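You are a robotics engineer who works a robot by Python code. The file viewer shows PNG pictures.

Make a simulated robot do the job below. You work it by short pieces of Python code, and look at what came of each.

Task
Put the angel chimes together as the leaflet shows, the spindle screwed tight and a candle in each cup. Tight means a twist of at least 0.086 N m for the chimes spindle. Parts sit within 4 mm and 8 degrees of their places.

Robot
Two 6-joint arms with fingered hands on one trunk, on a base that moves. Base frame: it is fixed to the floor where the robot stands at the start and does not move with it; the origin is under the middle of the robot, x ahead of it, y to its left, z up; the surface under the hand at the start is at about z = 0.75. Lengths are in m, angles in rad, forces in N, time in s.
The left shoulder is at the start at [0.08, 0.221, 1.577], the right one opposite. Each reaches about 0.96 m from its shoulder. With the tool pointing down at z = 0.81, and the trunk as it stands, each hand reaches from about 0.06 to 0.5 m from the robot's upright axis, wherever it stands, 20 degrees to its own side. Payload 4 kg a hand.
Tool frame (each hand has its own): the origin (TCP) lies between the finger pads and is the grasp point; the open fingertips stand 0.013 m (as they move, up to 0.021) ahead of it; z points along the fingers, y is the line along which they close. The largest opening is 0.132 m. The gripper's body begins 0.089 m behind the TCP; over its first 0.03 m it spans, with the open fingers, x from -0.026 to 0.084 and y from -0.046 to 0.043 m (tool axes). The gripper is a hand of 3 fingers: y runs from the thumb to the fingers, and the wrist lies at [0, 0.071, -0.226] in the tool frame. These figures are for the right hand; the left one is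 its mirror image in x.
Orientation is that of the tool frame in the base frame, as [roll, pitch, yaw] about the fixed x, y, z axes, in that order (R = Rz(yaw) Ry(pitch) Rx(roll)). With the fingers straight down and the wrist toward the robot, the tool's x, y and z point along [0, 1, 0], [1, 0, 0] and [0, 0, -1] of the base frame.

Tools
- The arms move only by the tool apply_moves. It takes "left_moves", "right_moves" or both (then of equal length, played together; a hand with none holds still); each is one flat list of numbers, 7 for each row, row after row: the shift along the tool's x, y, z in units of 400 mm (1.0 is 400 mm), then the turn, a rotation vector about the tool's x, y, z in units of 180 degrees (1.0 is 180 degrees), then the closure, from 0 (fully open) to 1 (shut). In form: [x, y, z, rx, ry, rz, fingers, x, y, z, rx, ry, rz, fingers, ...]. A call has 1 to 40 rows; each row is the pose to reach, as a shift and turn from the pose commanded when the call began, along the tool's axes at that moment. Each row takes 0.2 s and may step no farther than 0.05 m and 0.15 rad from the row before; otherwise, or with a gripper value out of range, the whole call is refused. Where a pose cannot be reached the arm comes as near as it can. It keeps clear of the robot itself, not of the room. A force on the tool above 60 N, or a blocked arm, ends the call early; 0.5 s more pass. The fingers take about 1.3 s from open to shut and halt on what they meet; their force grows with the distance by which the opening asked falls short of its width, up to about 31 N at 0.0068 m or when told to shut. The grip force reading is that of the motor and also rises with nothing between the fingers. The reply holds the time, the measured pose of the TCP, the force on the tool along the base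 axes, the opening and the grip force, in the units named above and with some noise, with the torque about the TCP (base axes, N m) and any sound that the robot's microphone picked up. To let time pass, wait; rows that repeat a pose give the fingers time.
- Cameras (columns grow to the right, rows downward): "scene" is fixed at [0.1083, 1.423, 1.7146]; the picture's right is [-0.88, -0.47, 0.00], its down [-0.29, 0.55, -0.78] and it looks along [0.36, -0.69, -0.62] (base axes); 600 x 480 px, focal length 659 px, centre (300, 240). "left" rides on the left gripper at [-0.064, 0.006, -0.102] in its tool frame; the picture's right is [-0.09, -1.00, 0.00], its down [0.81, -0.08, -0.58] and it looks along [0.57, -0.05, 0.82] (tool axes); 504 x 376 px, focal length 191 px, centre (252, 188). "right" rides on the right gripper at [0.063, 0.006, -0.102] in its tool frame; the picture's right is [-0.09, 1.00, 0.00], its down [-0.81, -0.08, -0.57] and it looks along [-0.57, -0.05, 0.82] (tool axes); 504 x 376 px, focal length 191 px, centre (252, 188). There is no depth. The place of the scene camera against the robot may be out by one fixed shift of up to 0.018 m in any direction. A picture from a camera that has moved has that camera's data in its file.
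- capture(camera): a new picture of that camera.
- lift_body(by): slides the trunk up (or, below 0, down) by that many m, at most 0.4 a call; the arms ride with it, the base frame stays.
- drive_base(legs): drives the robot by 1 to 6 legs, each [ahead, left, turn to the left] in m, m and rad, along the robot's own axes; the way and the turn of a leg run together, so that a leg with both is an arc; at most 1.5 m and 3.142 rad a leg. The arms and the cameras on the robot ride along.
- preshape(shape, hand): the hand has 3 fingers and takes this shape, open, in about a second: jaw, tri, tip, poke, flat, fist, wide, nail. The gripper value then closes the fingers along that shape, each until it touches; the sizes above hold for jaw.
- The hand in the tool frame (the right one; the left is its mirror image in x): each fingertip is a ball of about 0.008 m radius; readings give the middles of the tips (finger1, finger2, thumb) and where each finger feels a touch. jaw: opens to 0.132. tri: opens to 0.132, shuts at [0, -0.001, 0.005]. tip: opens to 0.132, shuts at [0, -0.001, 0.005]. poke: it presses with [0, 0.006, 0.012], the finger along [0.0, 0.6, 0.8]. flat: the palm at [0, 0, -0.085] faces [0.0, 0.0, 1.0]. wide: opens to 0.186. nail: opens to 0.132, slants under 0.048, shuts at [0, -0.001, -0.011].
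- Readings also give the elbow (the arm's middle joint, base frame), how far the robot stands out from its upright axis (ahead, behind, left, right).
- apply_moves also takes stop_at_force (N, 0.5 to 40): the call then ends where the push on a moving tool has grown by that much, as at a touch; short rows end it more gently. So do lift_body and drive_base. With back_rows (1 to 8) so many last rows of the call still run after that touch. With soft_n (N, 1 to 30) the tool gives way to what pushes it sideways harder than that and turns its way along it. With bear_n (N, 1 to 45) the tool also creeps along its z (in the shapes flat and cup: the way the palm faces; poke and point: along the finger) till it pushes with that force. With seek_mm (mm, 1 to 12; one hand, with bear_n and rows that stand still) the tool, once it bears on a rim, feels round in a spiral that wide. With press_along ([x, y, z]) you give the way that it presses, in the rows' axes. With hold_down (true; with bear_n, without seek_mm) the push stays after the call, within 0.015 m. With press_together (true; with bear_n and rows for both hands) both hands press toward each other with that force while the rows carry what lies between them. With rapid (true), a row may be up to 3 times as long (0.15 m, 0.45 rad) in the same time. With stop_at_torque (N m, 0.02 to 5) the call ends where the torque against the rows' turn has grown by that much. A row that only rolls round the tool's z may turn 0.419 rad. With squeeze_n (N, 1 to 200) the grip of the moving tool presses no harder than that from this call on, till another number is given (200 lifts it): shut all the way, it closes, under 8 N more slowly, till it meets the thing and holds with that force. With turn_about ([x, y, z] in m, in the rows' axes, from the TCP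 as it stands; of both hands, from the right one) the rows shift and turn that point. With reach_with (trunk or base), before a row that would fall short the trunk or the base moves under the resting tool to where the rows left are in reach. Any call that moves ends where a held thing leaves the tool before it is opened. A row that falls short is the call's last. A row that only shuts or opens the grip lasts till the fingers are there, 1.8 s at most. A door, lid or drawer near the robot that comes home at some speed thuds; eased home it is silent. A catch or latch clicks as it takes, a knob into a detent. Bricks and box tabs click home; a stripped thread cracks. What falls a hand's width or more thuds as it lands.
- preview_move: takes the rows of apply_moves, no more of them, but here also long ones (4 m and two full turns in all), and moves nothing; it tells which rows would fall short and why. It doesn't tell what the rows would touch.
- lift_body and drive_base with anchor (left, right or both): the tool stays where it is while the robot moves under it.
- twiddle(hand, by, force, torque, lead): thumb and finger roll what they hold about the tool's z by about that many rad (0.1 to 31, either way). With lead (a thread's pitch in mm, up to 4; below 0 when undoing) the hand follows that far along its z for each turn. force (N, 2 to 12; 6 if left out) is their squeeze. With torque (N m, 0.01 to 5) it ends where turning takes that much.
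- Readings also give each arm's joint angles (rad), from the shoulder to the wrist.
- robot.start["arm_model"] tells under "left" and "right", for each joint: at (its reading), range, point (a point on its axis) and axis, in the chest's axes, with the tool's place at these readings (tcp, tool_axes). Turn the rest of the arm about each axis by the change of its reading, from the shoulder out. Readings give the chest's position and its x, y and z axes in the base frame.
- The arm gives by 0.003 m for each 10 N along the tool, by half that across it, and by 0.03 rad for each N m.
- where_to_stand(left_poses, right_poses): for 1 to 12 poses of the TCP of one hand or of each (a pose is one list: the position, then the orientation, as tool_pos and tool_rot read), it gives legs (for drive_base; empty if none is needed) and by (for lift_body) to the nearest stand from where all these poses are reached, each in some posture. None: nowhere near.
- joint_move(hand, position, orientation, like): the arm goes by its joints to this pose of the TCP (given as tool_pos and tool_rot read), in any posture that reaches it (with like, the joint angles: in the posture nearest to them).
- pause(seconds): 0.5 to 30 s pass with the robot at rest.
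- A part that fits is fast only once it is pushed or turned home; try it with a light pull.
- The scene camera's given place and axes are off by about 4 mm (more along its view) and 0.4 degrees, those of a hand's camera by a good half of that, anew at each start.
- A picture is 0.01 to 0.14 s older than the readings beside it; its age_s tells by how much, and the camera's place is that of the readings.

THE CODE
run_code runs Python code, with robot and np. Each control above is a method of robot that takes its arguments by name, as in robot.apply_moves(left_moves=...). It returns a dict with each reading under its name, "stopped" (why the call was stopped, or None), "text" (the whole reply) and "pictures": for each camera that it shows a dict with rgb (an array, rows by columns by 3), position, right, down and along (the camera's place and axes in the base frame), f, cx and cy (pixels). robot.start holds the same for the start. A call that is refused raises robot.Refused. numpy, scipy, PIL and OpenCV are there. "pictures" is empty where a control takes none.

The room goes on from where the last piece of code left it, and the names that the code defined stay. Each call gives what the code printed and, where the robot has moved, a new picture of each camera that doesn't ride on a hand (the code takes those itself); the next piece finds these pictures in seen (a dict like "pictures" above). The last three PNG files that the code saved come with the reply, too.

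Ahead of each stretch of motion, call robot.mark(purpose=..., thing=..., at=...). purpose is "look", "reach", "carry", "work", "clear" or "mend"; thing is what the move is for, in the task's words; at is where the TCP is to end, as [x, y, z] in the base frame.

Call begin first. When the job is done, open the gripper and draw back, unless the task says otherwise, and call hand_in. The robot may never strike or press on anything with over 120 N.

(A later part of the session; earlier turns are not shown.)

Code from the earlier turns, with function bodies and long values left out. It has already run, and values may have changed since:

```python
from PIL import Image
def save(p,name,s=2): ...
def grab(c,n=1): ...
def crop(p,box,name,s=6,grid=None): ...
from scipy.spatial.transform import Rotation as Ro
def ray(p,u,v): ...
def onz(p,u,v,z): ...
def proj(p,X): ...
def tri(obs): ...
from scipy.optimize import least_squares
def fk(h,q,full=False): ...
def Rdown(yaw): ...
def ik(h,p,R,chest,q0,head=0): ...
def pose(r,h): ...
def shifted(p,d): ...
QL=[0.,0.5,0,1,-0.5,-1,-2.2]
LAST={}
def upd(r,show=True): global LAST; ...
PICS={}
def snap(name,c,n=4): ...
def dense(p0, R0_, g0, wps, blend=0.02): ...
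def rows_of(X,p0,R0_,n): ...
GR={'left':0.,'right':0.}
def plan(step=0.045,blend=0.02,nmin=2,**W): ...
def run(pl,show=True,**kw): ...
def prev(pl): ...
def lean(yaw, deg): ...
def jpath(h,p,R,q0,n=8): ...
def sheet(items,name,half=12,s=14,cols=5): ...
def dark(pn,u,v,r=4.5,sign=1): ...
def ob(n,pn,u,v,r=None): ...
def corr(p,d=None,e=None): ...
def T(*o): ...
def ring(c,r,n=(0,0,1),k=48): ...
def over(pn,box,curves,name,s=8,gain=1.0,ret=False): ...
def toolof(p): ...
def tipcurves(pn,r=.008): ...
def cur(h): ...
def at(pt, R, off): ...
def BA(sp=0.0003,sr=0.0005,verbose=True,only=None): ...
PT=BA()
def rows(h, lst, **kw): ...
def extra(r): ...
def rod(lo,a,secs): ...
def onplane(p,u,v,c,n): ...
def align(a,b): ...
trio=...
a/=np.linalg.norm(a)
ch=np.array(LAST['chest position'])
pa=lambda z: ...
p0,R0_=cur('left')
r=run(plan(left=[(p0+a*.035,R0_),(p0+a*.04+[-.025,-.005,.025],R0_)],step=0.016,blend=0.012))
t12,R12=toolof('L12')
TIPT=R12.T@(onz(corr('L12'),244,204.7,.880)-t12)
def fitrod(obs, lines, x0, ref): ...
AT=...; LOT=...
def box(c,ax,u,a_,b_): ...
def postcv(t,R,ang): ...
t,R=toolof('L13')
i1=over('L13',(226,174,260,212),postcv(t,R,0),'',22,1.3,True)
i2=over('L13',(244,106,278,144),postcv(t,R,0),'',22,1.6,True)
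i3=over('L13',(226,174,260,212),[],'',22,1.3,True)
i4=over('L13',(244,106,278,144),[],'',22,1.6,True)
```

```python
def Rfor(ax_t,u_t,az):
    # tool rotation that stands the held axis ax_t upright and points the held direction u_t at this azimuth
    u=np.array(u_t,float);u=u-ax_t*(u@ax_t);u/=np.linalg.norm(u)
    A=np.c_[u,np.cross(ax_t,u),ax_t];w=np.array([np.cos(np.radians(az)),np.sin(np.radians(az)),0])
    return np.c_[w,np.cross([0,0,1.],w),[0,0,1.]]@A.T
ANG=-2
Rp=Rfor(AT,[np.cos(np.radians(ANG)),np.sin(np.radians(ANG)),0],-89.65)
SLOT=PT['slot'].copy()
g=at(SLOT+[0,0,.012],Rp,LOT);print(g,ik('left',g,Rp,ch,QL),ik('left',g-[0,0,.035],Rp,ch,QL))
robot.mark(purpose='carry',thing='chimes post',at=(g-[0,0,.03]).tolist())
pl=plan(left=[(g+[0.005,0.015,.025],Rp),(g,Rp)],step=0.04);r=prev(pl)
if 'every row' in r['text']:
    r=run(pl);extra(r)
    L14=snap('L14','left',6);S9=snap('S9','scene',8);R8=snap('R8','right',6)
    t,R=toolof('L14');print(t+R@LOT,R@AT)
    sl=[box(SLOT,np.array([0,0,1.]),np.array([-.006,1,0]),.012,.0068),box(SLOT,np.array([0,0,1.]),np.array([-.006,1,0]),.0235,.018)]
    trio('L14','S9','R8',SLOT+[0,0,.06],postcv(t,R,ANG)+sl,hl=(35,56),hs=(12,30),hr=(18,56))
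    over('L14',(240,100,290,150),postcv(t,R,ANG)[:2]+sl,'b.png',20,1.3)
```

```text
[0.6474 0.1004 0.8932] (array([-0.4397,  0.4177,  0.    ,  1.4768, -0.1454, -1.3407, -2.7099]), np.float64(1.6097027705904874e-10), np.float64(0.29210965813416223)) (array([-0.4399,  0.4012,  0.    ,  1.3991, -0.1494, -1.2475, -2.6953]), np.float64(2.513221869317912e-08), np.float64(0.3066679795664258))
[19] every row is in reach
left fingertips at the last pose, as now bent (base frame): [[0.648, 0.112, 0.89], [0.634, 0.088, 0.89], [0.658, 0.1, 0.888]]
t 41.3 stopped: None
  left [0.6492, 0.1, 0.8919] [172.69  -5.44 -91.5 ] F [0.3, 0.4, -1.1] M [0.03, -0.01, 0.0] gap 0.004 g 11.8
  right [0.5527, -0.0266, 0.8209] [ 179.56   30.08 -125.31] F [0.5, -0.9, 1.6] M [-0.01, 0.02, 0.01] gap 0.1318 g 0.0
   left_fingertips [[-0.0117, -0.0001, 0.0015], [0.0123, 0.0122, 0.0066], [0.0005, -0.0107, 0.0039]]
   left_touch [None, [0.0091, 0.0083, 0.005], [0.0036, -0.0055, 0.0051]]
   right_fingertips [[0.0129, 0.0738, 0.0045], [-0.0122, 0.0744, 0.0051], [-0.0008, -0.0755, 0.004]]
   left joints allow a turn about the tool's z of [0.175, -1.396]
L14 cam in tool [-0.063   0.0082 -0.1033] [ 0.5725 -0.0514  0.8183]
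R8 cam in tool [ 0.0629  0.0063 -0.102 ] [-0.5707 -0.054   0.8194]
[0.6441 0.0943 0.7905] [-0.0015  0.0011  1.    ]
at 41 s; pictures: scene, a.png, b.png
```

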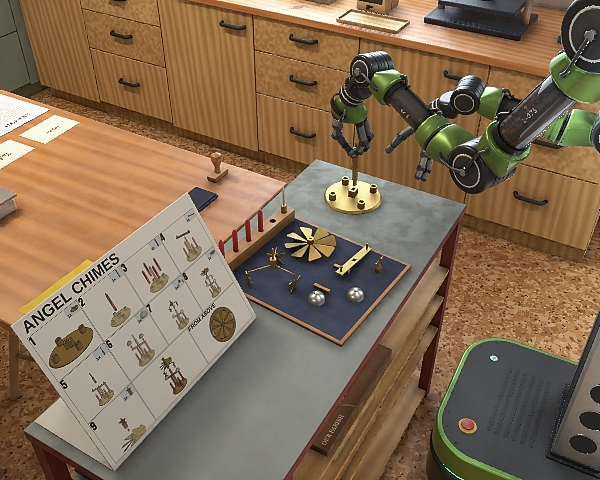

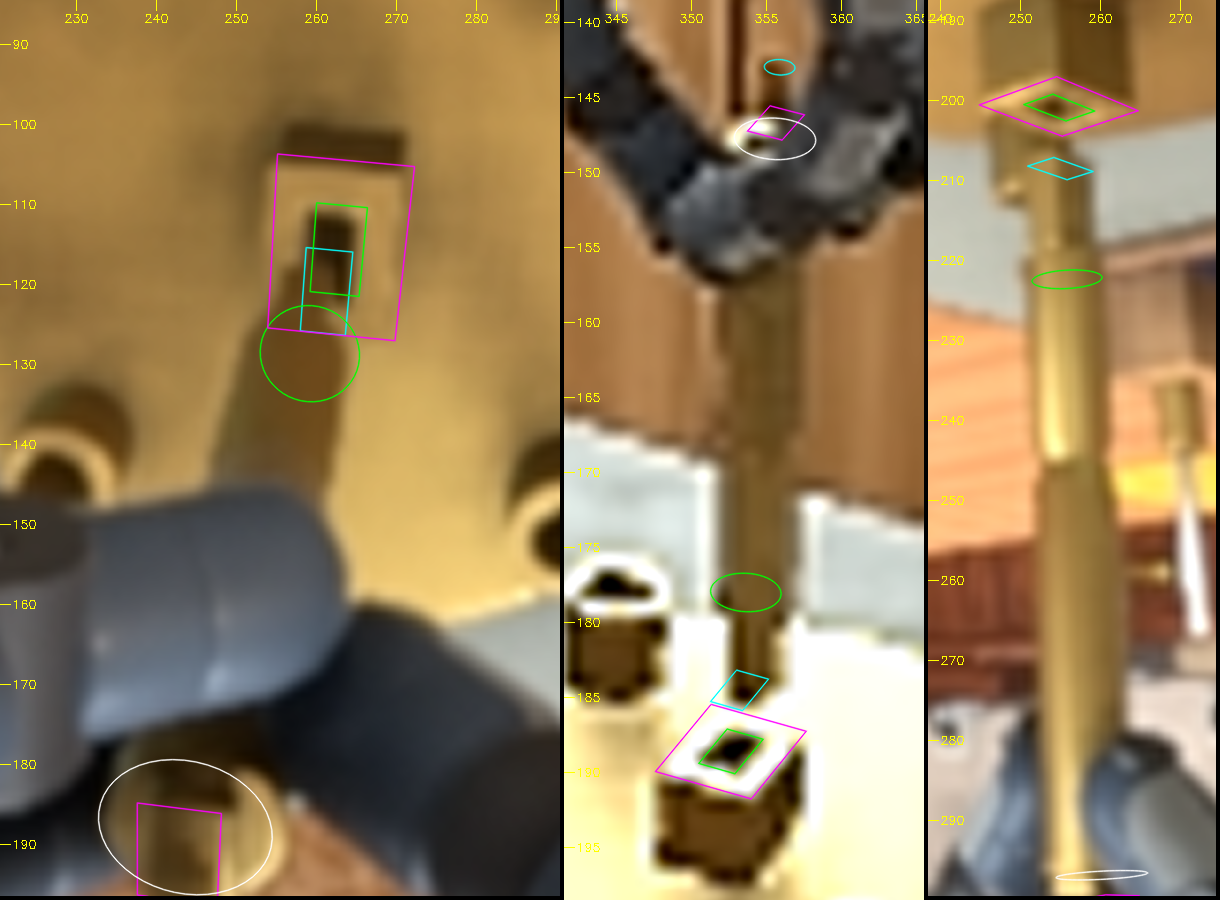

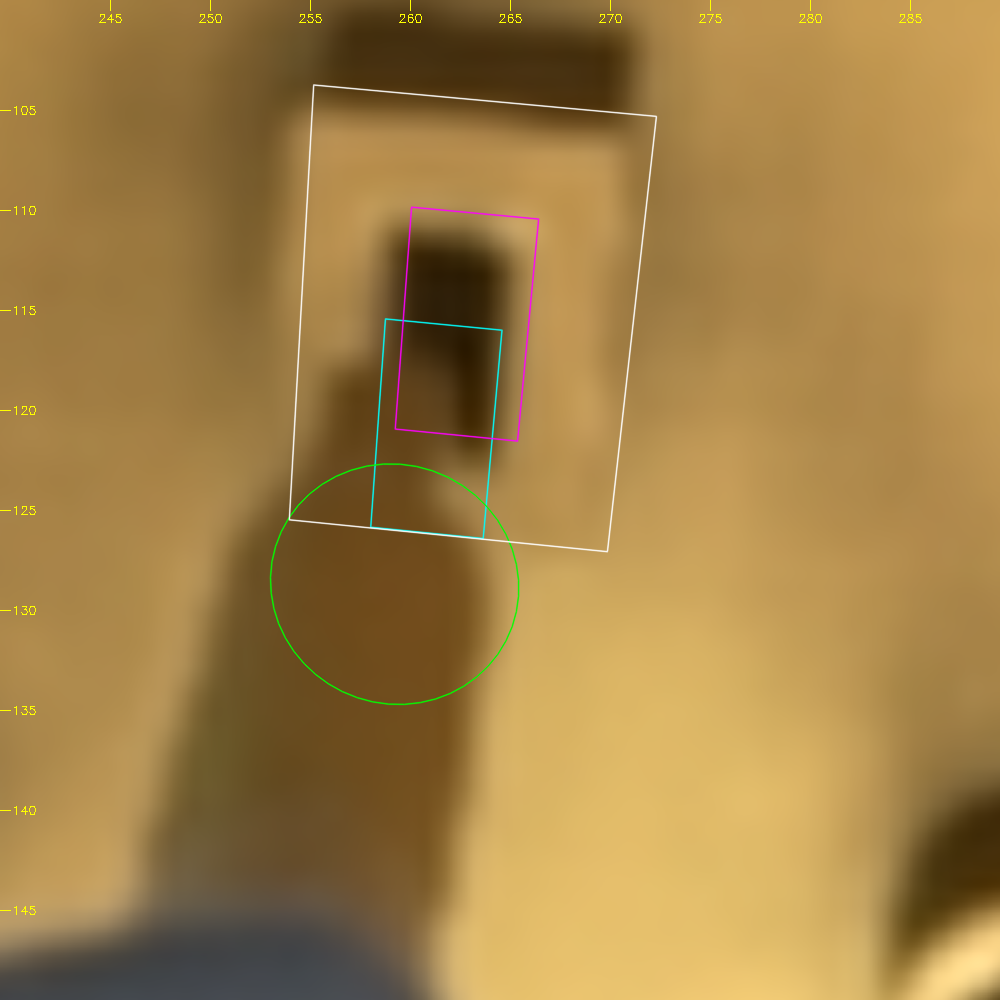

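```python
EPS={}
_corr0=corr
def corr(p,d=None,e=None):
    if isinstance(p,str) and d is None and e is None and p in EPS: e=EPS[p]
    return _corr0(p,d,e)
def register(pn,obs,sp=.001,sr=.001):
    # small pose correction of one picture from points whose place is known
    def f(e): return np.r_[np.concatenate([proj(_corr0(pn,None,e),X)-[u,v] for X,u,v in obs])/.25,e[:3]/sp,e[3:]/sr]
    s=least_squares(f,np.zeros(6),x_scale=1e-3);EPS[pn]=s.x;print(pn,'reg',(s.x*1000).round(1),(s.fun[:-6]*.25).round(1))
it=[]
for pn in ['L14','R8','S9']:
    for n in ['NL','FL','NR','FR','slot']: it.append((pn,*proj(corr(pn),PT[n]),n))
sheet(it,'a.png',half=14,s=11,cols=5)
i1=over('R8',(240,190,270,230),[],'',24,1.3,True);i2=over('R8',(243,255,273,295),[],'',24,1.3,True)
Image.fromarray(np.hstack([i1,i2])).save('b.png')
i3=over('L14',(226,174,260,212),[],'',22,1.3,True);i4=over('L14',(244,102,278,140),[],'',22,1.6,True)
Image.fromarray(np.hstack([i3,i4])).save('c.png')
```

```text
at 41 s; pictures: a.png, b.png, c.png
```

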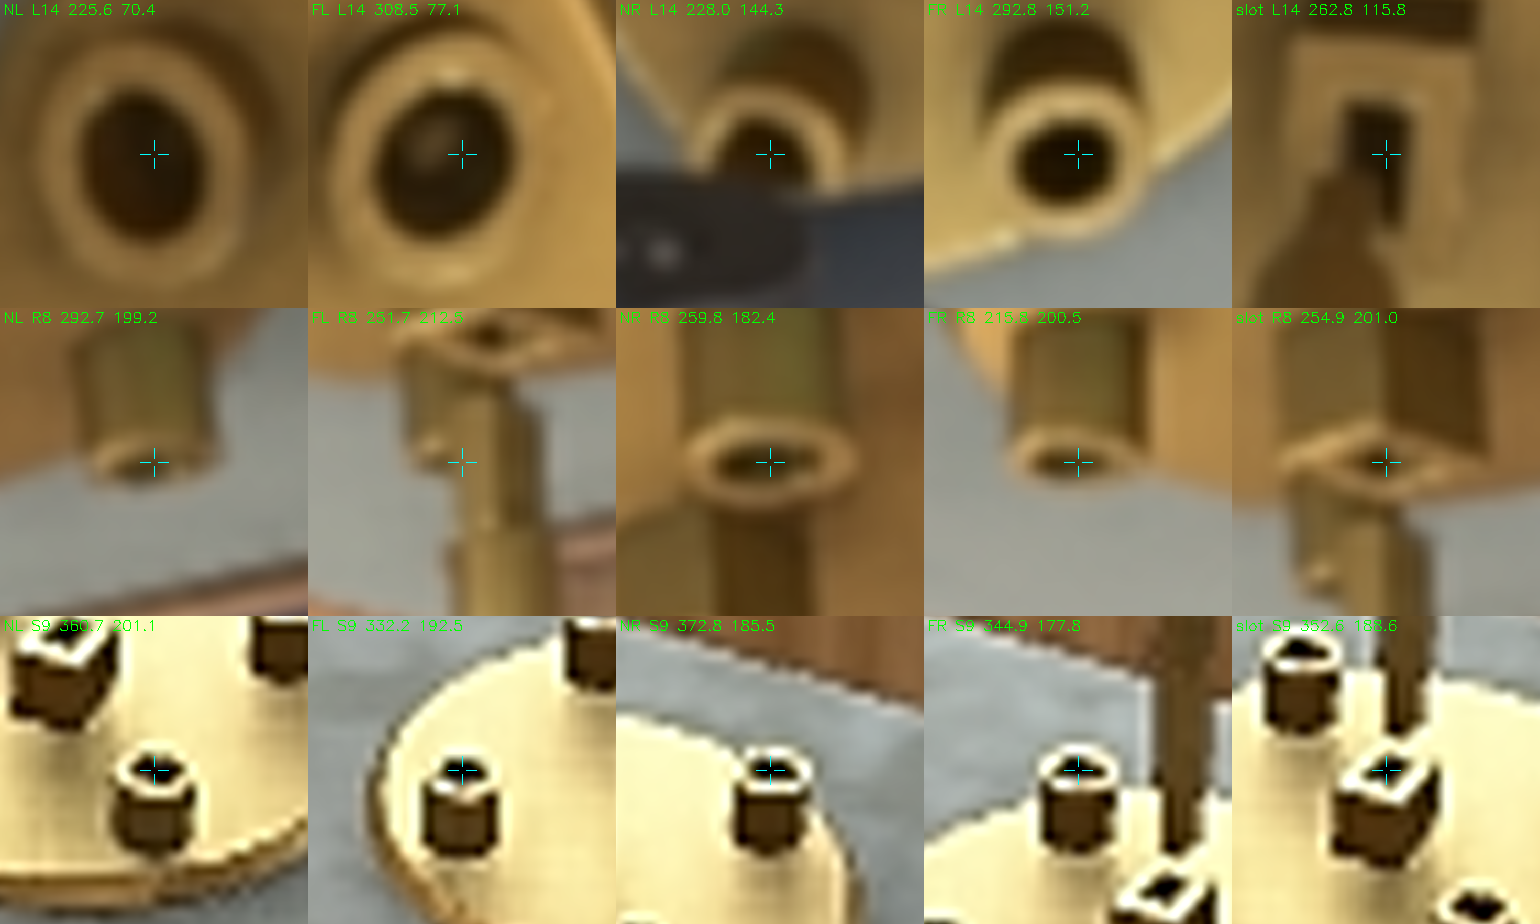

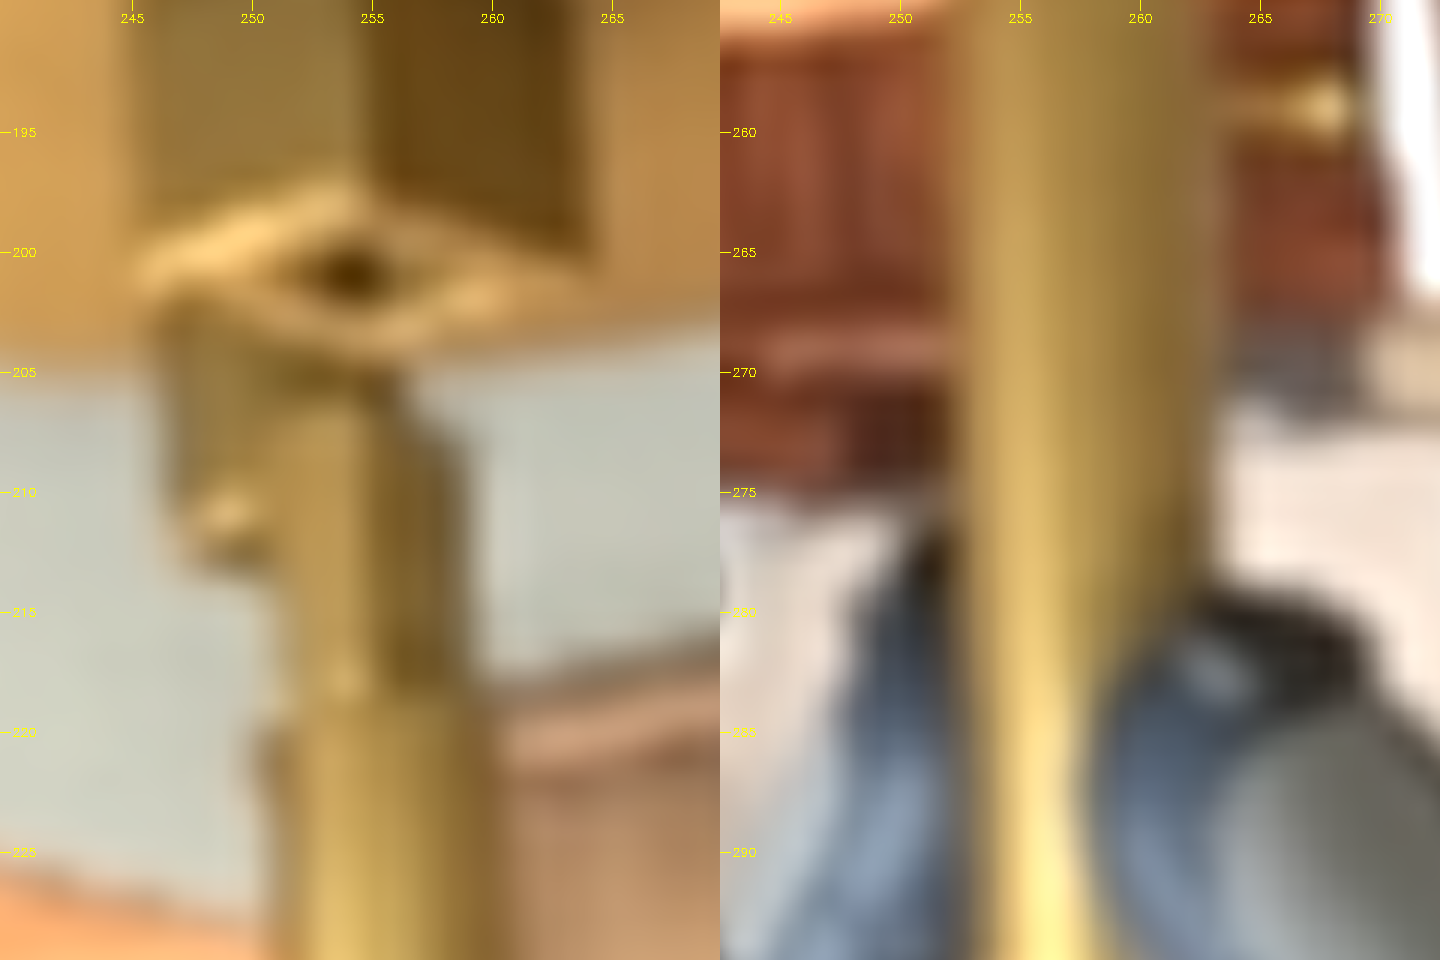

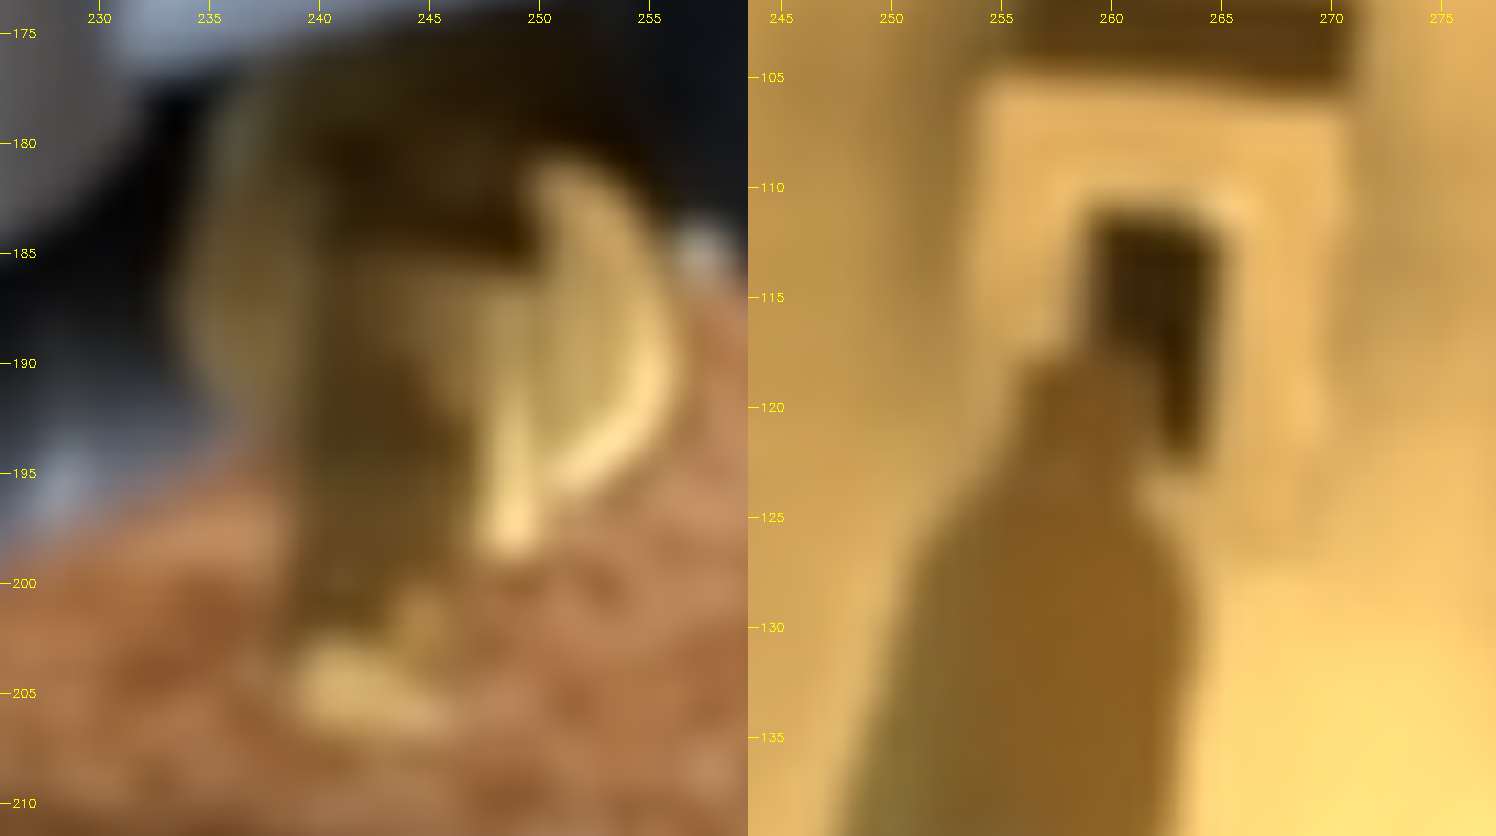

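```python
o14=[(PT[n],*dark('L14',u,v,r)) for n,u,v,r in [('NL',224.5,71.5,9),('FL',307,78,9),('FR',291.5,152,6.5)]]+[(SLOT,261.6,116.9)]
register('L14',o14)
register('R8',[(PT['NR'],259.8,182.3),(PT['FR'],215.4,200.2),(PT['NL'],292.4,199),(SLOT,254.6,200.9)])
def fitrodB(obs,lines,lo0,ax0=(0,0)):
    def f(x):
        lo=x[:3];ax=np.array([x[3],x[4],1]);ax/=np.linalg.norm(ax);e=[]
        for o in obs:
            pn,s,u,v=o[:4];w=(0.4 if PICS[pn]['cam']=='scene' else 1)
            e+=list(w*(proj(corr(pn),lo+ax*s+(np.array(o[4]) if len(o)>4 else 0))-[u,v]))
        for pn,u,v in lines:
            A_,B_=proj(corr(pn),np.array([lo,lo+ax*.05]));d=(B_-A_)/np.linalg.norm(B_-A_);e.append(d[0]*(v-A_[1])-d[1]*(u-A_[0]))
        return np.array(e)
    s=least_squares(f,np.r_[lo0,ax0],x_scale=[1e-3]*3+[1e-2]*2);ax=np.array([s.x[3],s.x[4],1]);print('res',s.fun.round(1))
    return s.x[:3],ax/np.linalg.norm(ax)
lo,ax=fitrodB([('L14',0,259.1,117.6,[0,.0056,0]),('L14',.109,244.6,187.7),('L14',.1225,242.3,204.3),('R8',0,255.1,207.3)],[('L14',255.85,135),('R8',255.3,216),('R8',255.7,225),('R8',257.8,275),('S9',353.9,182),('S9',354.6,165)],SLOT+[0,0,.012])
print(lo,lo-SLOT,ax)
def pcv(lo,ax,az):
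    u=np.array([np.cos(np.radians(az)),np.sin(np.radians(az)),0])
    return [box(lo,ax,u,.0112,.006),ring(lo+ax*.017,.0062,ax),box(lo+ax*.112,ax,u,.0092,.0062),ring(lo+ax*.109,.0067,ax),ring(lo+ax*.1225,.0025,ax)]
cv=pcv(lo,ax,90.35)+sl
Image.fromarray(np.hstack([over('L14',(228,174,262,212),cv,'',22,1.6,True),over('L14',(244,102,278,140),cv,'',22,1.6,True)])).save('a.png')
trio(None,'S9','R8',SLOT+[0,0,.06],cv,'b.png',hs=(12,30),hr=(18,56))
```

```text
L14 reg [ 1.1 -0.6 -0.6  0.3  0.1  0.2] [-0.2 -0.   0.2  0.3 -0.  -0.1  0.1 -0.2]
R8 reg [ 0.3  0.2  0.2 -0.1  0.3 -0.2] [-0.3 -0.1  0.2  0.2  0.1  0.   0.1 -0.1]
res [-0.2 -0.1  0.5  0.7 -0.4 -0.6 -0.1  0.   0.2  0.1  0.1  0.1 -0.2  0.2]
[0.6424 0.0928 0.7896] [-0.002  -0.0027  0.0111] [0.0305 0.0164 0.9994]
at 41 s; pictures: a.png, b.png
```

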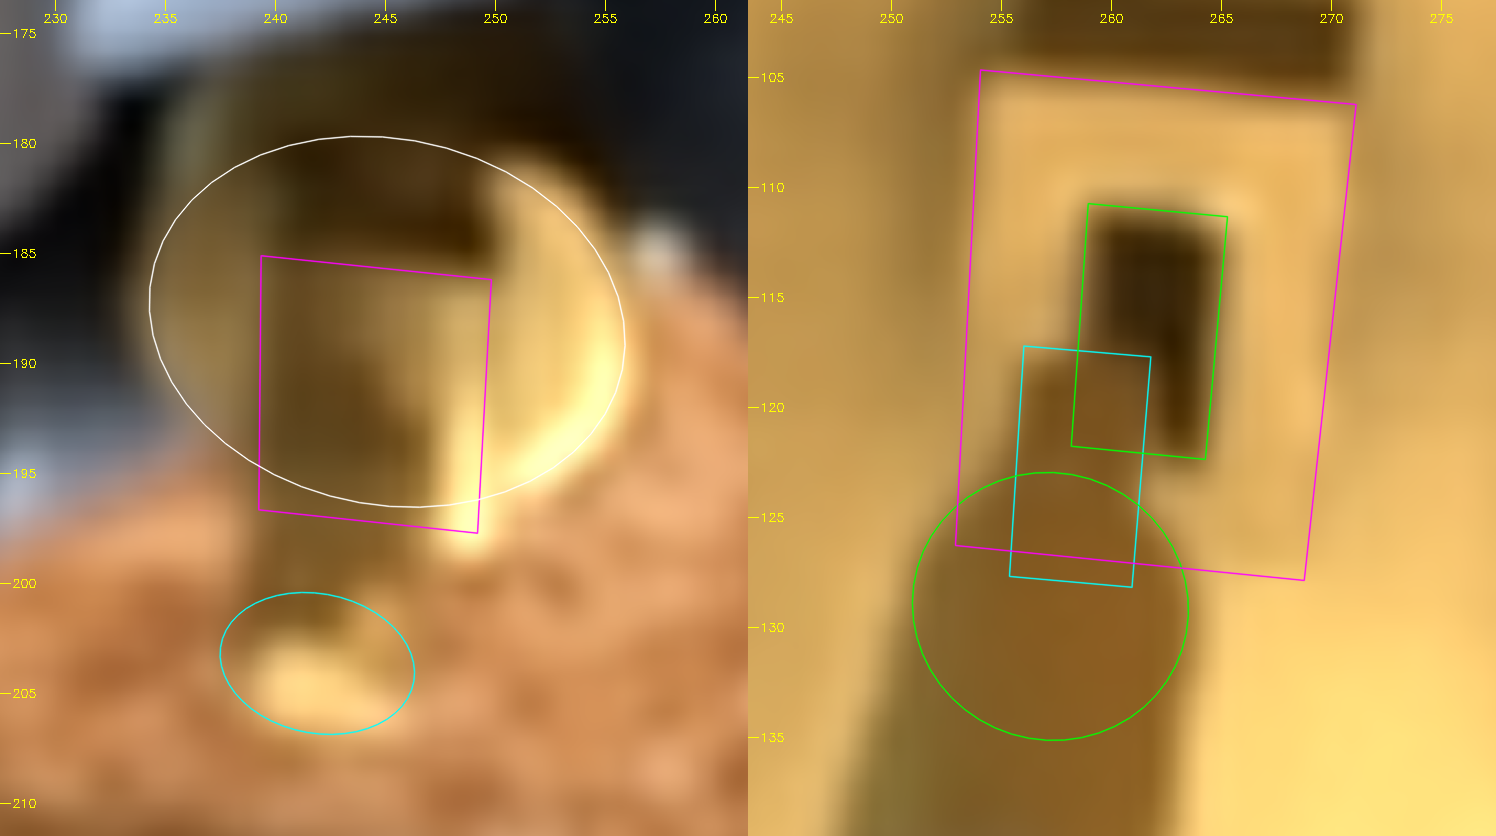

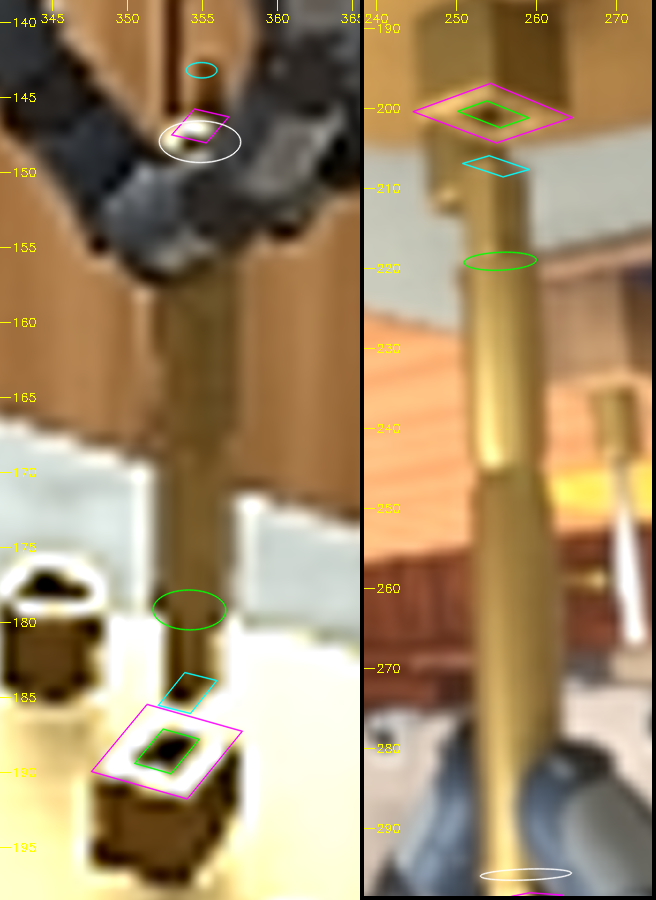

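```python
def nudge(h,piv,shift,rot=np.eye(3),n=3,g=None,**kw):
    # turn by rot about the base-frame point piv and shift it, relative to the commanded pose
    p0,R=cur(h);rv=Ro.from_matrix(rot).as_rotvec();out=[]
    for s in np.arange(1,n+1)/n:
        Rs=Ro.from_rotvec(rv*s).as_matrix();d=piv+np.array(shift)*s+Rs@(p0-piv)-p0
        out.append(np.r_[R.T@d/.4,R.T@rv*s/np.pi,GR[h] if g is None else g])
    return run({h+'_moves':np.array(out)},**kw)
r=nudge('left',lo,SLOT+[0,0,.003]-lo,align(ax,[0,0,1]));extra(r)
L15=snap('L15','left',6);R9=snap('R9','right',6)
def regcups(pn,names,r=None):
    o=[]
    for n in names:
        c=corr(pn);u,v=proj(c,PT[n]);rad=np.abs(proj(c,ring(PT[n],.0055))-[u,v]).max()+1.8
        o.append((PT[n],*dark(pn,u,v,rad)))
    register(pn,o)
regcups('L15',['NL','FL','FR']);EPS['R9']=EPS['R8']
cv=pcv(SLOT+[0,0,.003],np.array([0,0,1.]),90.35)+sl
Image.fromarray(np.hstack([over('L15',(228,174,262,212),cv,'',22,1.6,True),over('L15',(244,102,278,140),cv,'',22,1.6,True)])).save('a.png')
Image.fromarray(np.hstack([over('R9',(240,190,270,230),cv,'',24,1.3,True),over('L15',(246,106,276,146),[],'',24,1.6,True)])).save('b.png')
```

```text
t 42.3 stopped: None
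  left [0.646, 0.1005, 0.886] [174.12  -4.58 -91.67] F [0.1, 0.1, -1.5] M [0.02, 0.03, 0.01] gap 0.004 g 12.0
  right [0.5527, -0.0266, 0.8209] [ 179.56   30.08 -125.31] F [-0.3, 0.7, 0.1] M [0.01, 0.01, 0.02] gap 0.1318 g 0.0
   left_fingertips [[-0.0117, -0.0001, 0.0015], [0.0123, 0.0122, 0.0066], [0.0005, -0.0107, 0.0039]]
   left_touch [None, [0.0085, 0.0082, 0.0053], [0.0032, -0.0044, 0.0043]]
   right_fingertips [[0.0129, 0.0738, 0.0045], [-0.0122, 0.0744, 0.0051], [-0.0008, -0.0755, 0.004]]
   left joints allow a turn about the tool's z of [0.175, -1.396]
L15 cam in tool [-0.064   0.0067 -0.1023] [ 0.5721 -0.0543  0.8184]
R9 cam in tool [ 0.0629  0.0063 -0.102 ] [-0.5707 -0.054   0.8194]
L15 reg [ 0.1  0.1 -0.5  0.1 -0.1  0.1] [-0.2 -0.1  0.2  0.2 -0.  -0.1]
at 42 s; pictures: scene, a.png, b.png
```

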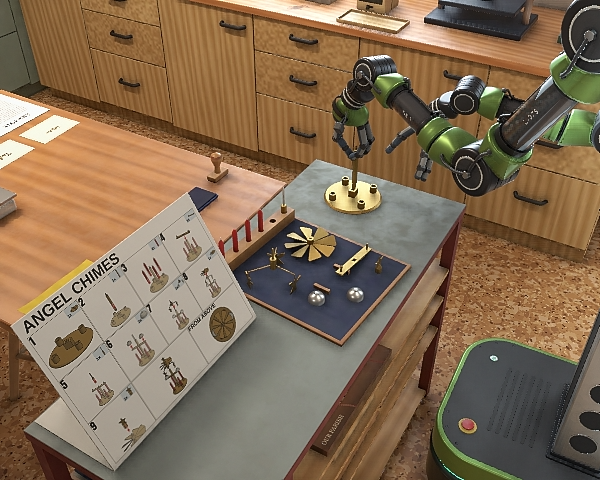

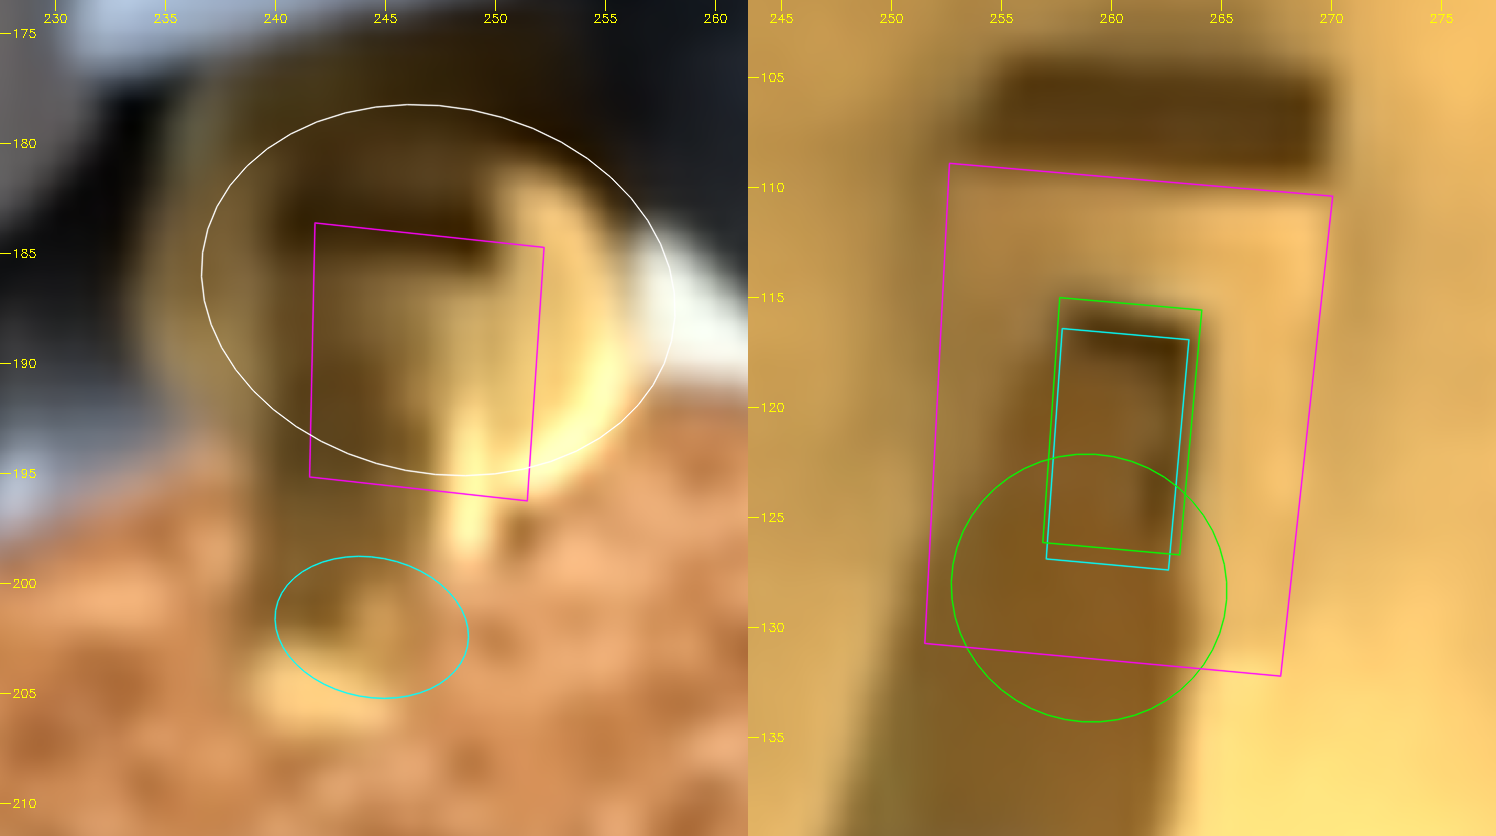

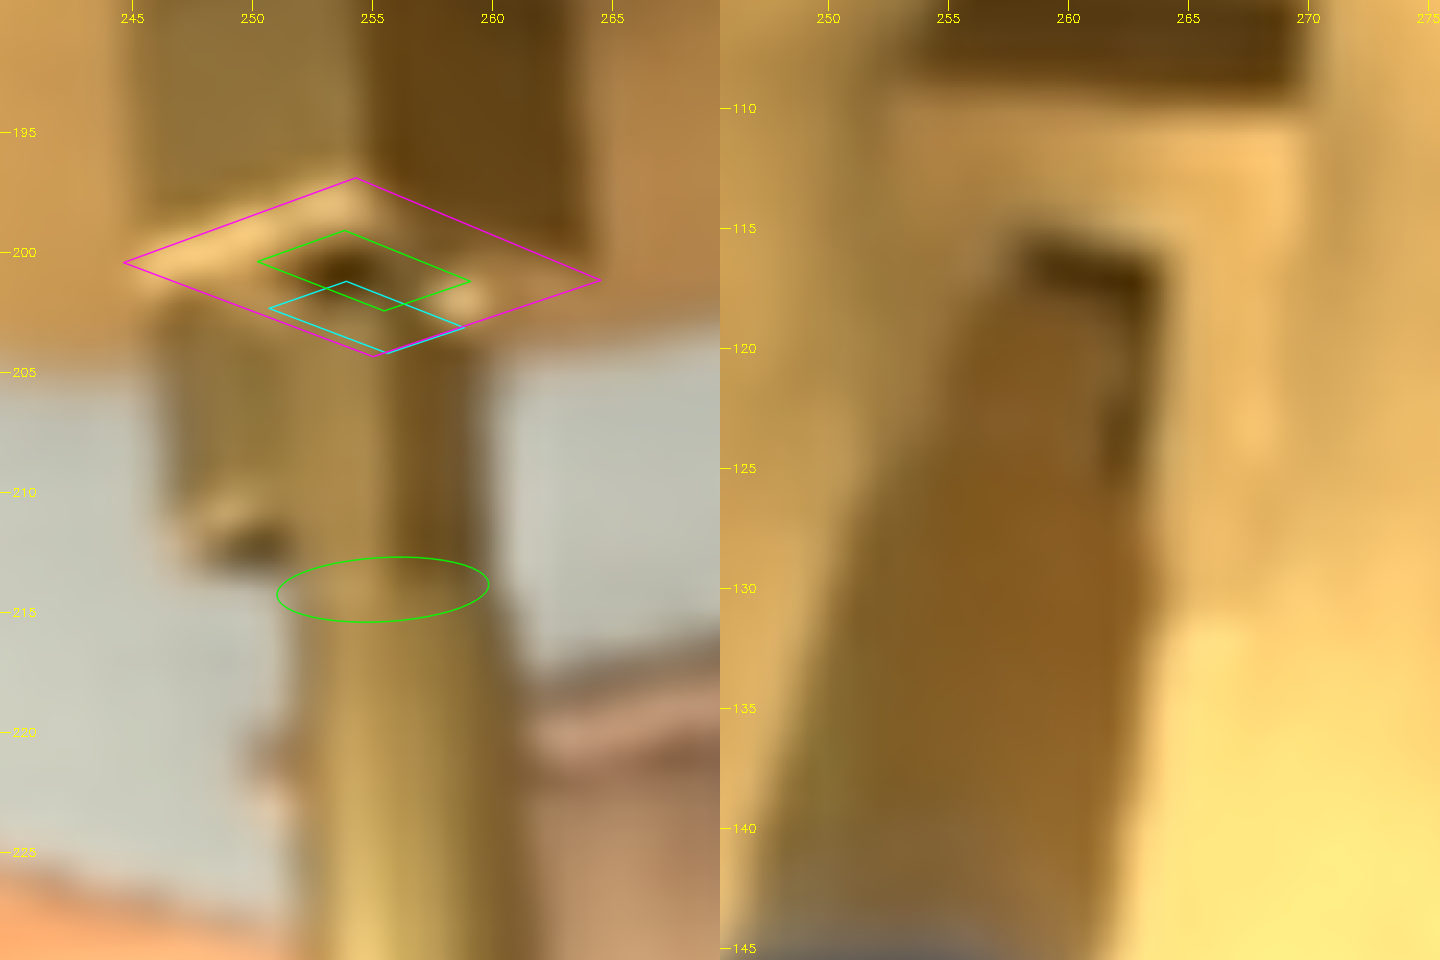

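```python
def camT(pn):
    c=corr(pn);return c['position'],np.c_[c['right'],c['down'],c['along']]
def carry(X,a_,b_,vec=False):
    (pa_,Ra),(pb,Rb)=camT(a_),camT(b_)
    return Rb@Ra.T@X if vec else pb+Rb@Ra.T@(X-pa_)
lo2=carry(lo,'L14','L15');ax2=carry(ax,'L14','L15',True);print(lo2-SLOT,ax2)
d=SLOT-lo2;d[2]=0
robot.mark(purpose='work',thing='chimes post',at=(cur('left')[0]+d-[0,0,.02]).tolist())
r=rows('left',[(d,1.0),(d-[0,0,.001],1.0)]+[(d-[0,0,z],1.0) for z in (.003,.005,.008,.011,.014,.017,.02,.023)],stop_at_force=3);extra(r)
L16=snap('L16','left',4);R10=snap('R10','right',4);regcups('L16',['NL','FL','FR']);EPS['R10']=EPS['R8']
lo3=carry(lo,'L14','L16');ax3=carry(ax,'L14','L16',True);print(lo3-SLOT,ax3)
cv=pcv(lo3,ax3,90.35)+sl
Image.fromarray(np.hstack([over('R10',(240,190,270,230),cv,'',24,1.3,True),over('L16',(246,106,276,146),cv,'',24,1.6,True)])).save('b.png')
```

```text
[-0.0017 -0.0006  0.0042] [0.0035 0.0017 0.9999]
t 43.9 stopped: stopped in row 6 (left hand): the force on the tool changed by as much as was asked; the commanded pose now lies on the row's line, as far along as the tool got
  left [0.6493, 0.1002, 0.8819] [174.12  -4.58 -91.67] F [-0.7, 0.4, 0.4] M [0.03, 0.03, -0.01] gap 0.004 g 12.5
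  right [0.5531, -0.0266, 0.8207] [ 179.56   30.08 -125.31] F [-0.2, 0.1, -0.7] M [0.01, 0.01, -0.01] gap 0.1318 g 0.1
   left_fingertips [[-0.0117, -0.0001, 0.0015], [0.0117, 0.0124, 0.0056], [0.0005, -0.0107, 0.0039]]
   left_touch [None, [0.0093, 0.0075, 0.0055], [0.0026, -0.0055, 0.0047]]
   right_fingertips [[0.0129, 0.0738, 0.0045], [-0.0122, 0.0744, 0.0051], [-0.0008, -0.0755, 0.004]]
   left joints allow a turn about the tool's z of [0.175, -1.571]
   stopped in row 6 (left hand) the force on the tool changed by as much as was asked; the commanded pose now lies on the row's line, as far along as the tool got
L16 cam in tool [-0.0647  0.006  -0.1036] [ 0.5723 -0.0522  0.8183]
R10 cam in tool [ 0.0629  0.0063 -0.102 ] [-0.5707 -0.054   0.8193]
L16 reg [ 0.2 -0.5 -0.6  0.3  0.   0. ] [-0.2 -0.1  0.1  0.2  0.1 -0.2]
[0.0022 0.0005 0.0009] [0.0051 0.0019 1.    ]
at 44 s; pictures: scene, b.png
```

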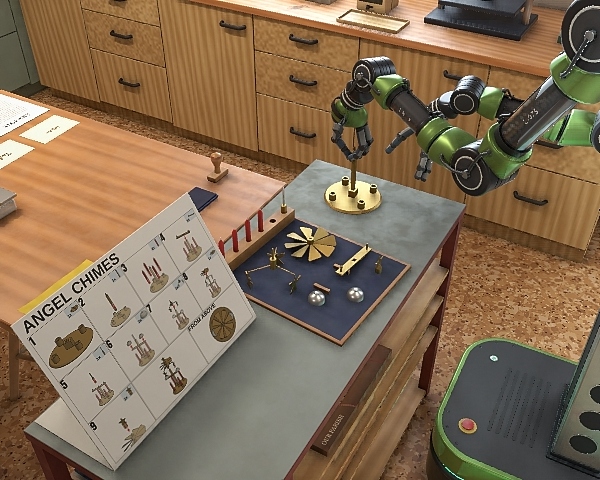

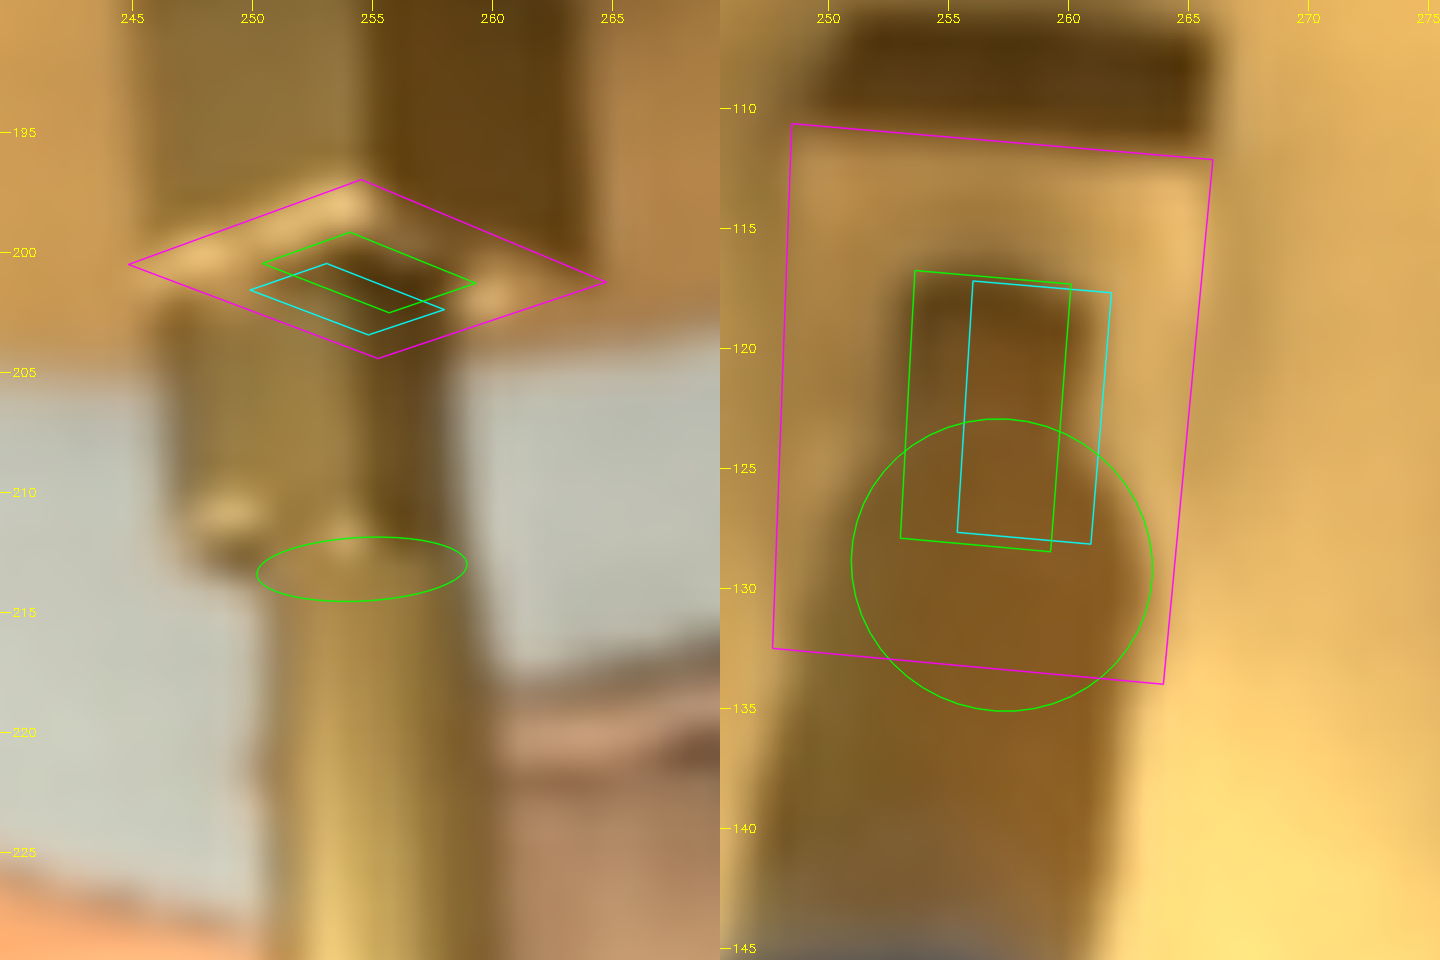

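```python
import time
L17=snap('L17','left',4);R11=snap('R11','right',4);regcups('L17',['NL','FL','FR']);EPS['R11']=EPS['R8']
print(L17['position']-L16['position'],L17['age_s'],L16['age_s'],L15['age_s'],L14['age_s'])
for n in ['L14','L15','L16','L17']: print(n,toolof(n)[0],PICS[n]['tool'][0],carry(lo,'L14',n)-SLOT)
print(np.abs(L17['rgb']-L16['rgb']).mean(),LAST['chest position'],LAST['left_joint angles'])
cv=pcv(carry(lo,'L14','L17'),ax3,90.35)+sl
Image.fromarray(np.hstack([over('L17',(246,106,276,146),[],'',24,1.6,True),over('L17',(246,106,276,146),cv,'',24,1.6,True)])).save('b.png')
```

```text
L17 cam in tool [-0.0647  0.006  -0.1036] [ 0.5723 -0.0522  0.8183]
R11 cam in tool [ 0.0629  0.0063 -0.102 ] [-0.5707 -0.054   0.8193]
L17 reg [ 0.2 -0.5 -0.6  0.3 -0.   0. ] [-0.2 -0.1  0.1  0.2  0.1 -0.2]
[0. 0. 0.] 0.108 0.108 0.116 0.103
L14 [0.6468 0.0993 0.8932] [0.6492 0.1    0.8919] [-0.0021 -0.0027  0.0111]
L15 [0.6454 0.1007 0.8859] [0.646  0.1005 0.886 ] [-0.0017 -0.0006  0.0042]
L16 [0.6493 0.1011 0.8831] [0.6493 0.1002 0.8819] [0.0022 0.0005 0.0009]
L17 [0.6493 0.1011 0.8831] [0.6493 0.1002 0.8819] [0.0022 0.0005 0.0009]
1.7369646550996285 [0.0578, 0.1267, 1.3777] [-0.454, 0.396, 0.0, 1.484, -0.18, -1.302, -2.697]
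at 44 s; pictures: b.png
```

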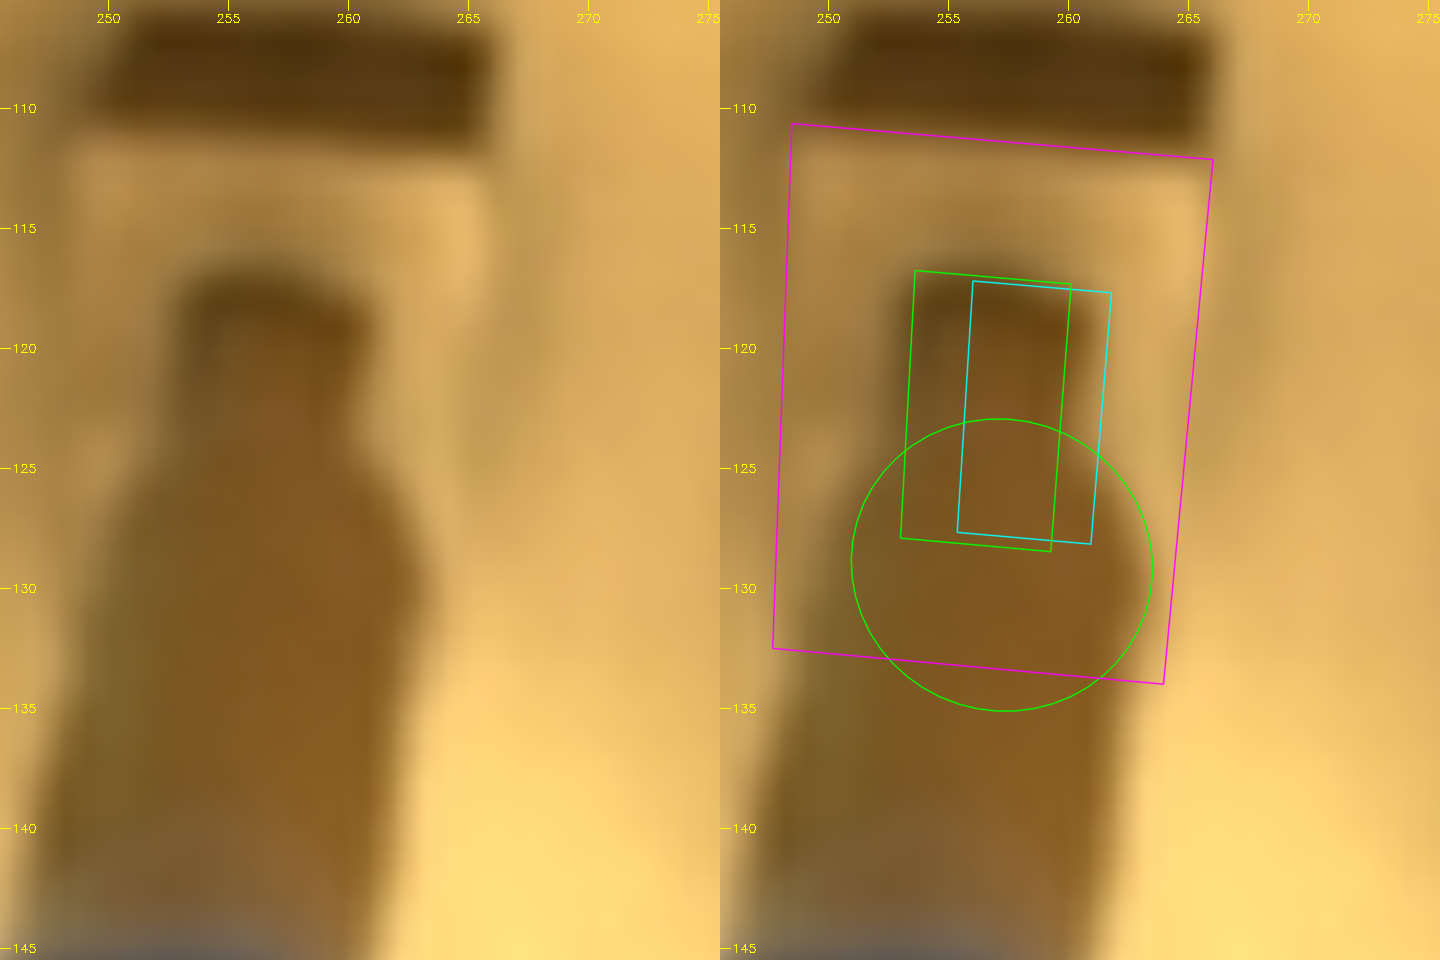

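```python
def down_t(h): return (cur(h)[1].T@np.array([0,0,-1.])).tolist()
def look(ln,rn,cups=('NL','FL','FR')):
    snap(ln,'left',4);snap(rn,'right',4)
    if cups: regcups(ln,cups)
    EPS[rn]=EPS['R8']
r=rows('left',[([-x,-x*.2,0],1.0) for x in (.0004,.0008,.0012,.0015,.0018,.002,.002,.002)],bear_n=1.5,press_along=down_t('left'));extra(r)
look('L18','R12')
lo3=carry(lo,'L14','L18');ax3=carry(ax,'L14','L18',True);print(lo3-SLOT,ax3)
cv=pcv(lo3,ax3,90.35)+sl
Image.fromarray(np.hstack([over('R12',(240,190,270,230),cv,'',24,1.3,True),over('L18',(246,106,276,146),[],'',24,1.6,True)])).save('b.png')
```

```text
t 45.7 stopped: None
  left [0.6466, 0.101, 0.8819] [174.24  -4.47 -91.73] F [-0.5, 0.1, 1.1] M [0.0, -0.05, 0.01] gap 0.004 g 11.7
  right [0.5526, -0.0266, 0.821] [ 179.56   30.08 -125.31] F [0.4, 0.2, -0.7] M [0.02, -0.01, -0.02] gap 0.1318 g 0.1
   left_mean force [0.23, 0.18, 1.23]
   left_fingertips [[-0.0117, -0.0001, 0.0015], [0.0117, 0.0124, 0.0056], [0.0005, -0.0107, 0.0039]]
   left_touch [None, [0.0082, 0.0084, 0.0055], [0.0024, -0.0051, 0.0049]]
   right_mean force [-0.28, 0.06, -0.03]
   right_fingertips [[0.0129, 0.0738, 0.0045], [-0.0122, 0.0744, 0.0051], [-0.0008, -0.0755, 0.004]]
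   left joints allow a turn about the tool's z of [0.175, -1.571]
L18 cam in tool [-0.0639  0.0076 -0.1037] [ 0.5743 -0.0534  0.8169]
R12 cam in tool [ 0.0629  0.0063 -0.102 ] [-0.5708 -0.0541  0.8193]
L18 reg [ 1.3 -0.5 -0.2  0.3  0.1  0.3] [-0.1 -0.1  0.2  0.3  0.  -0.3]
[-0.0007  0.      0.0009] [0.003  0.0022 1.    ]
at 46 s; pictures: scene, b.png
```

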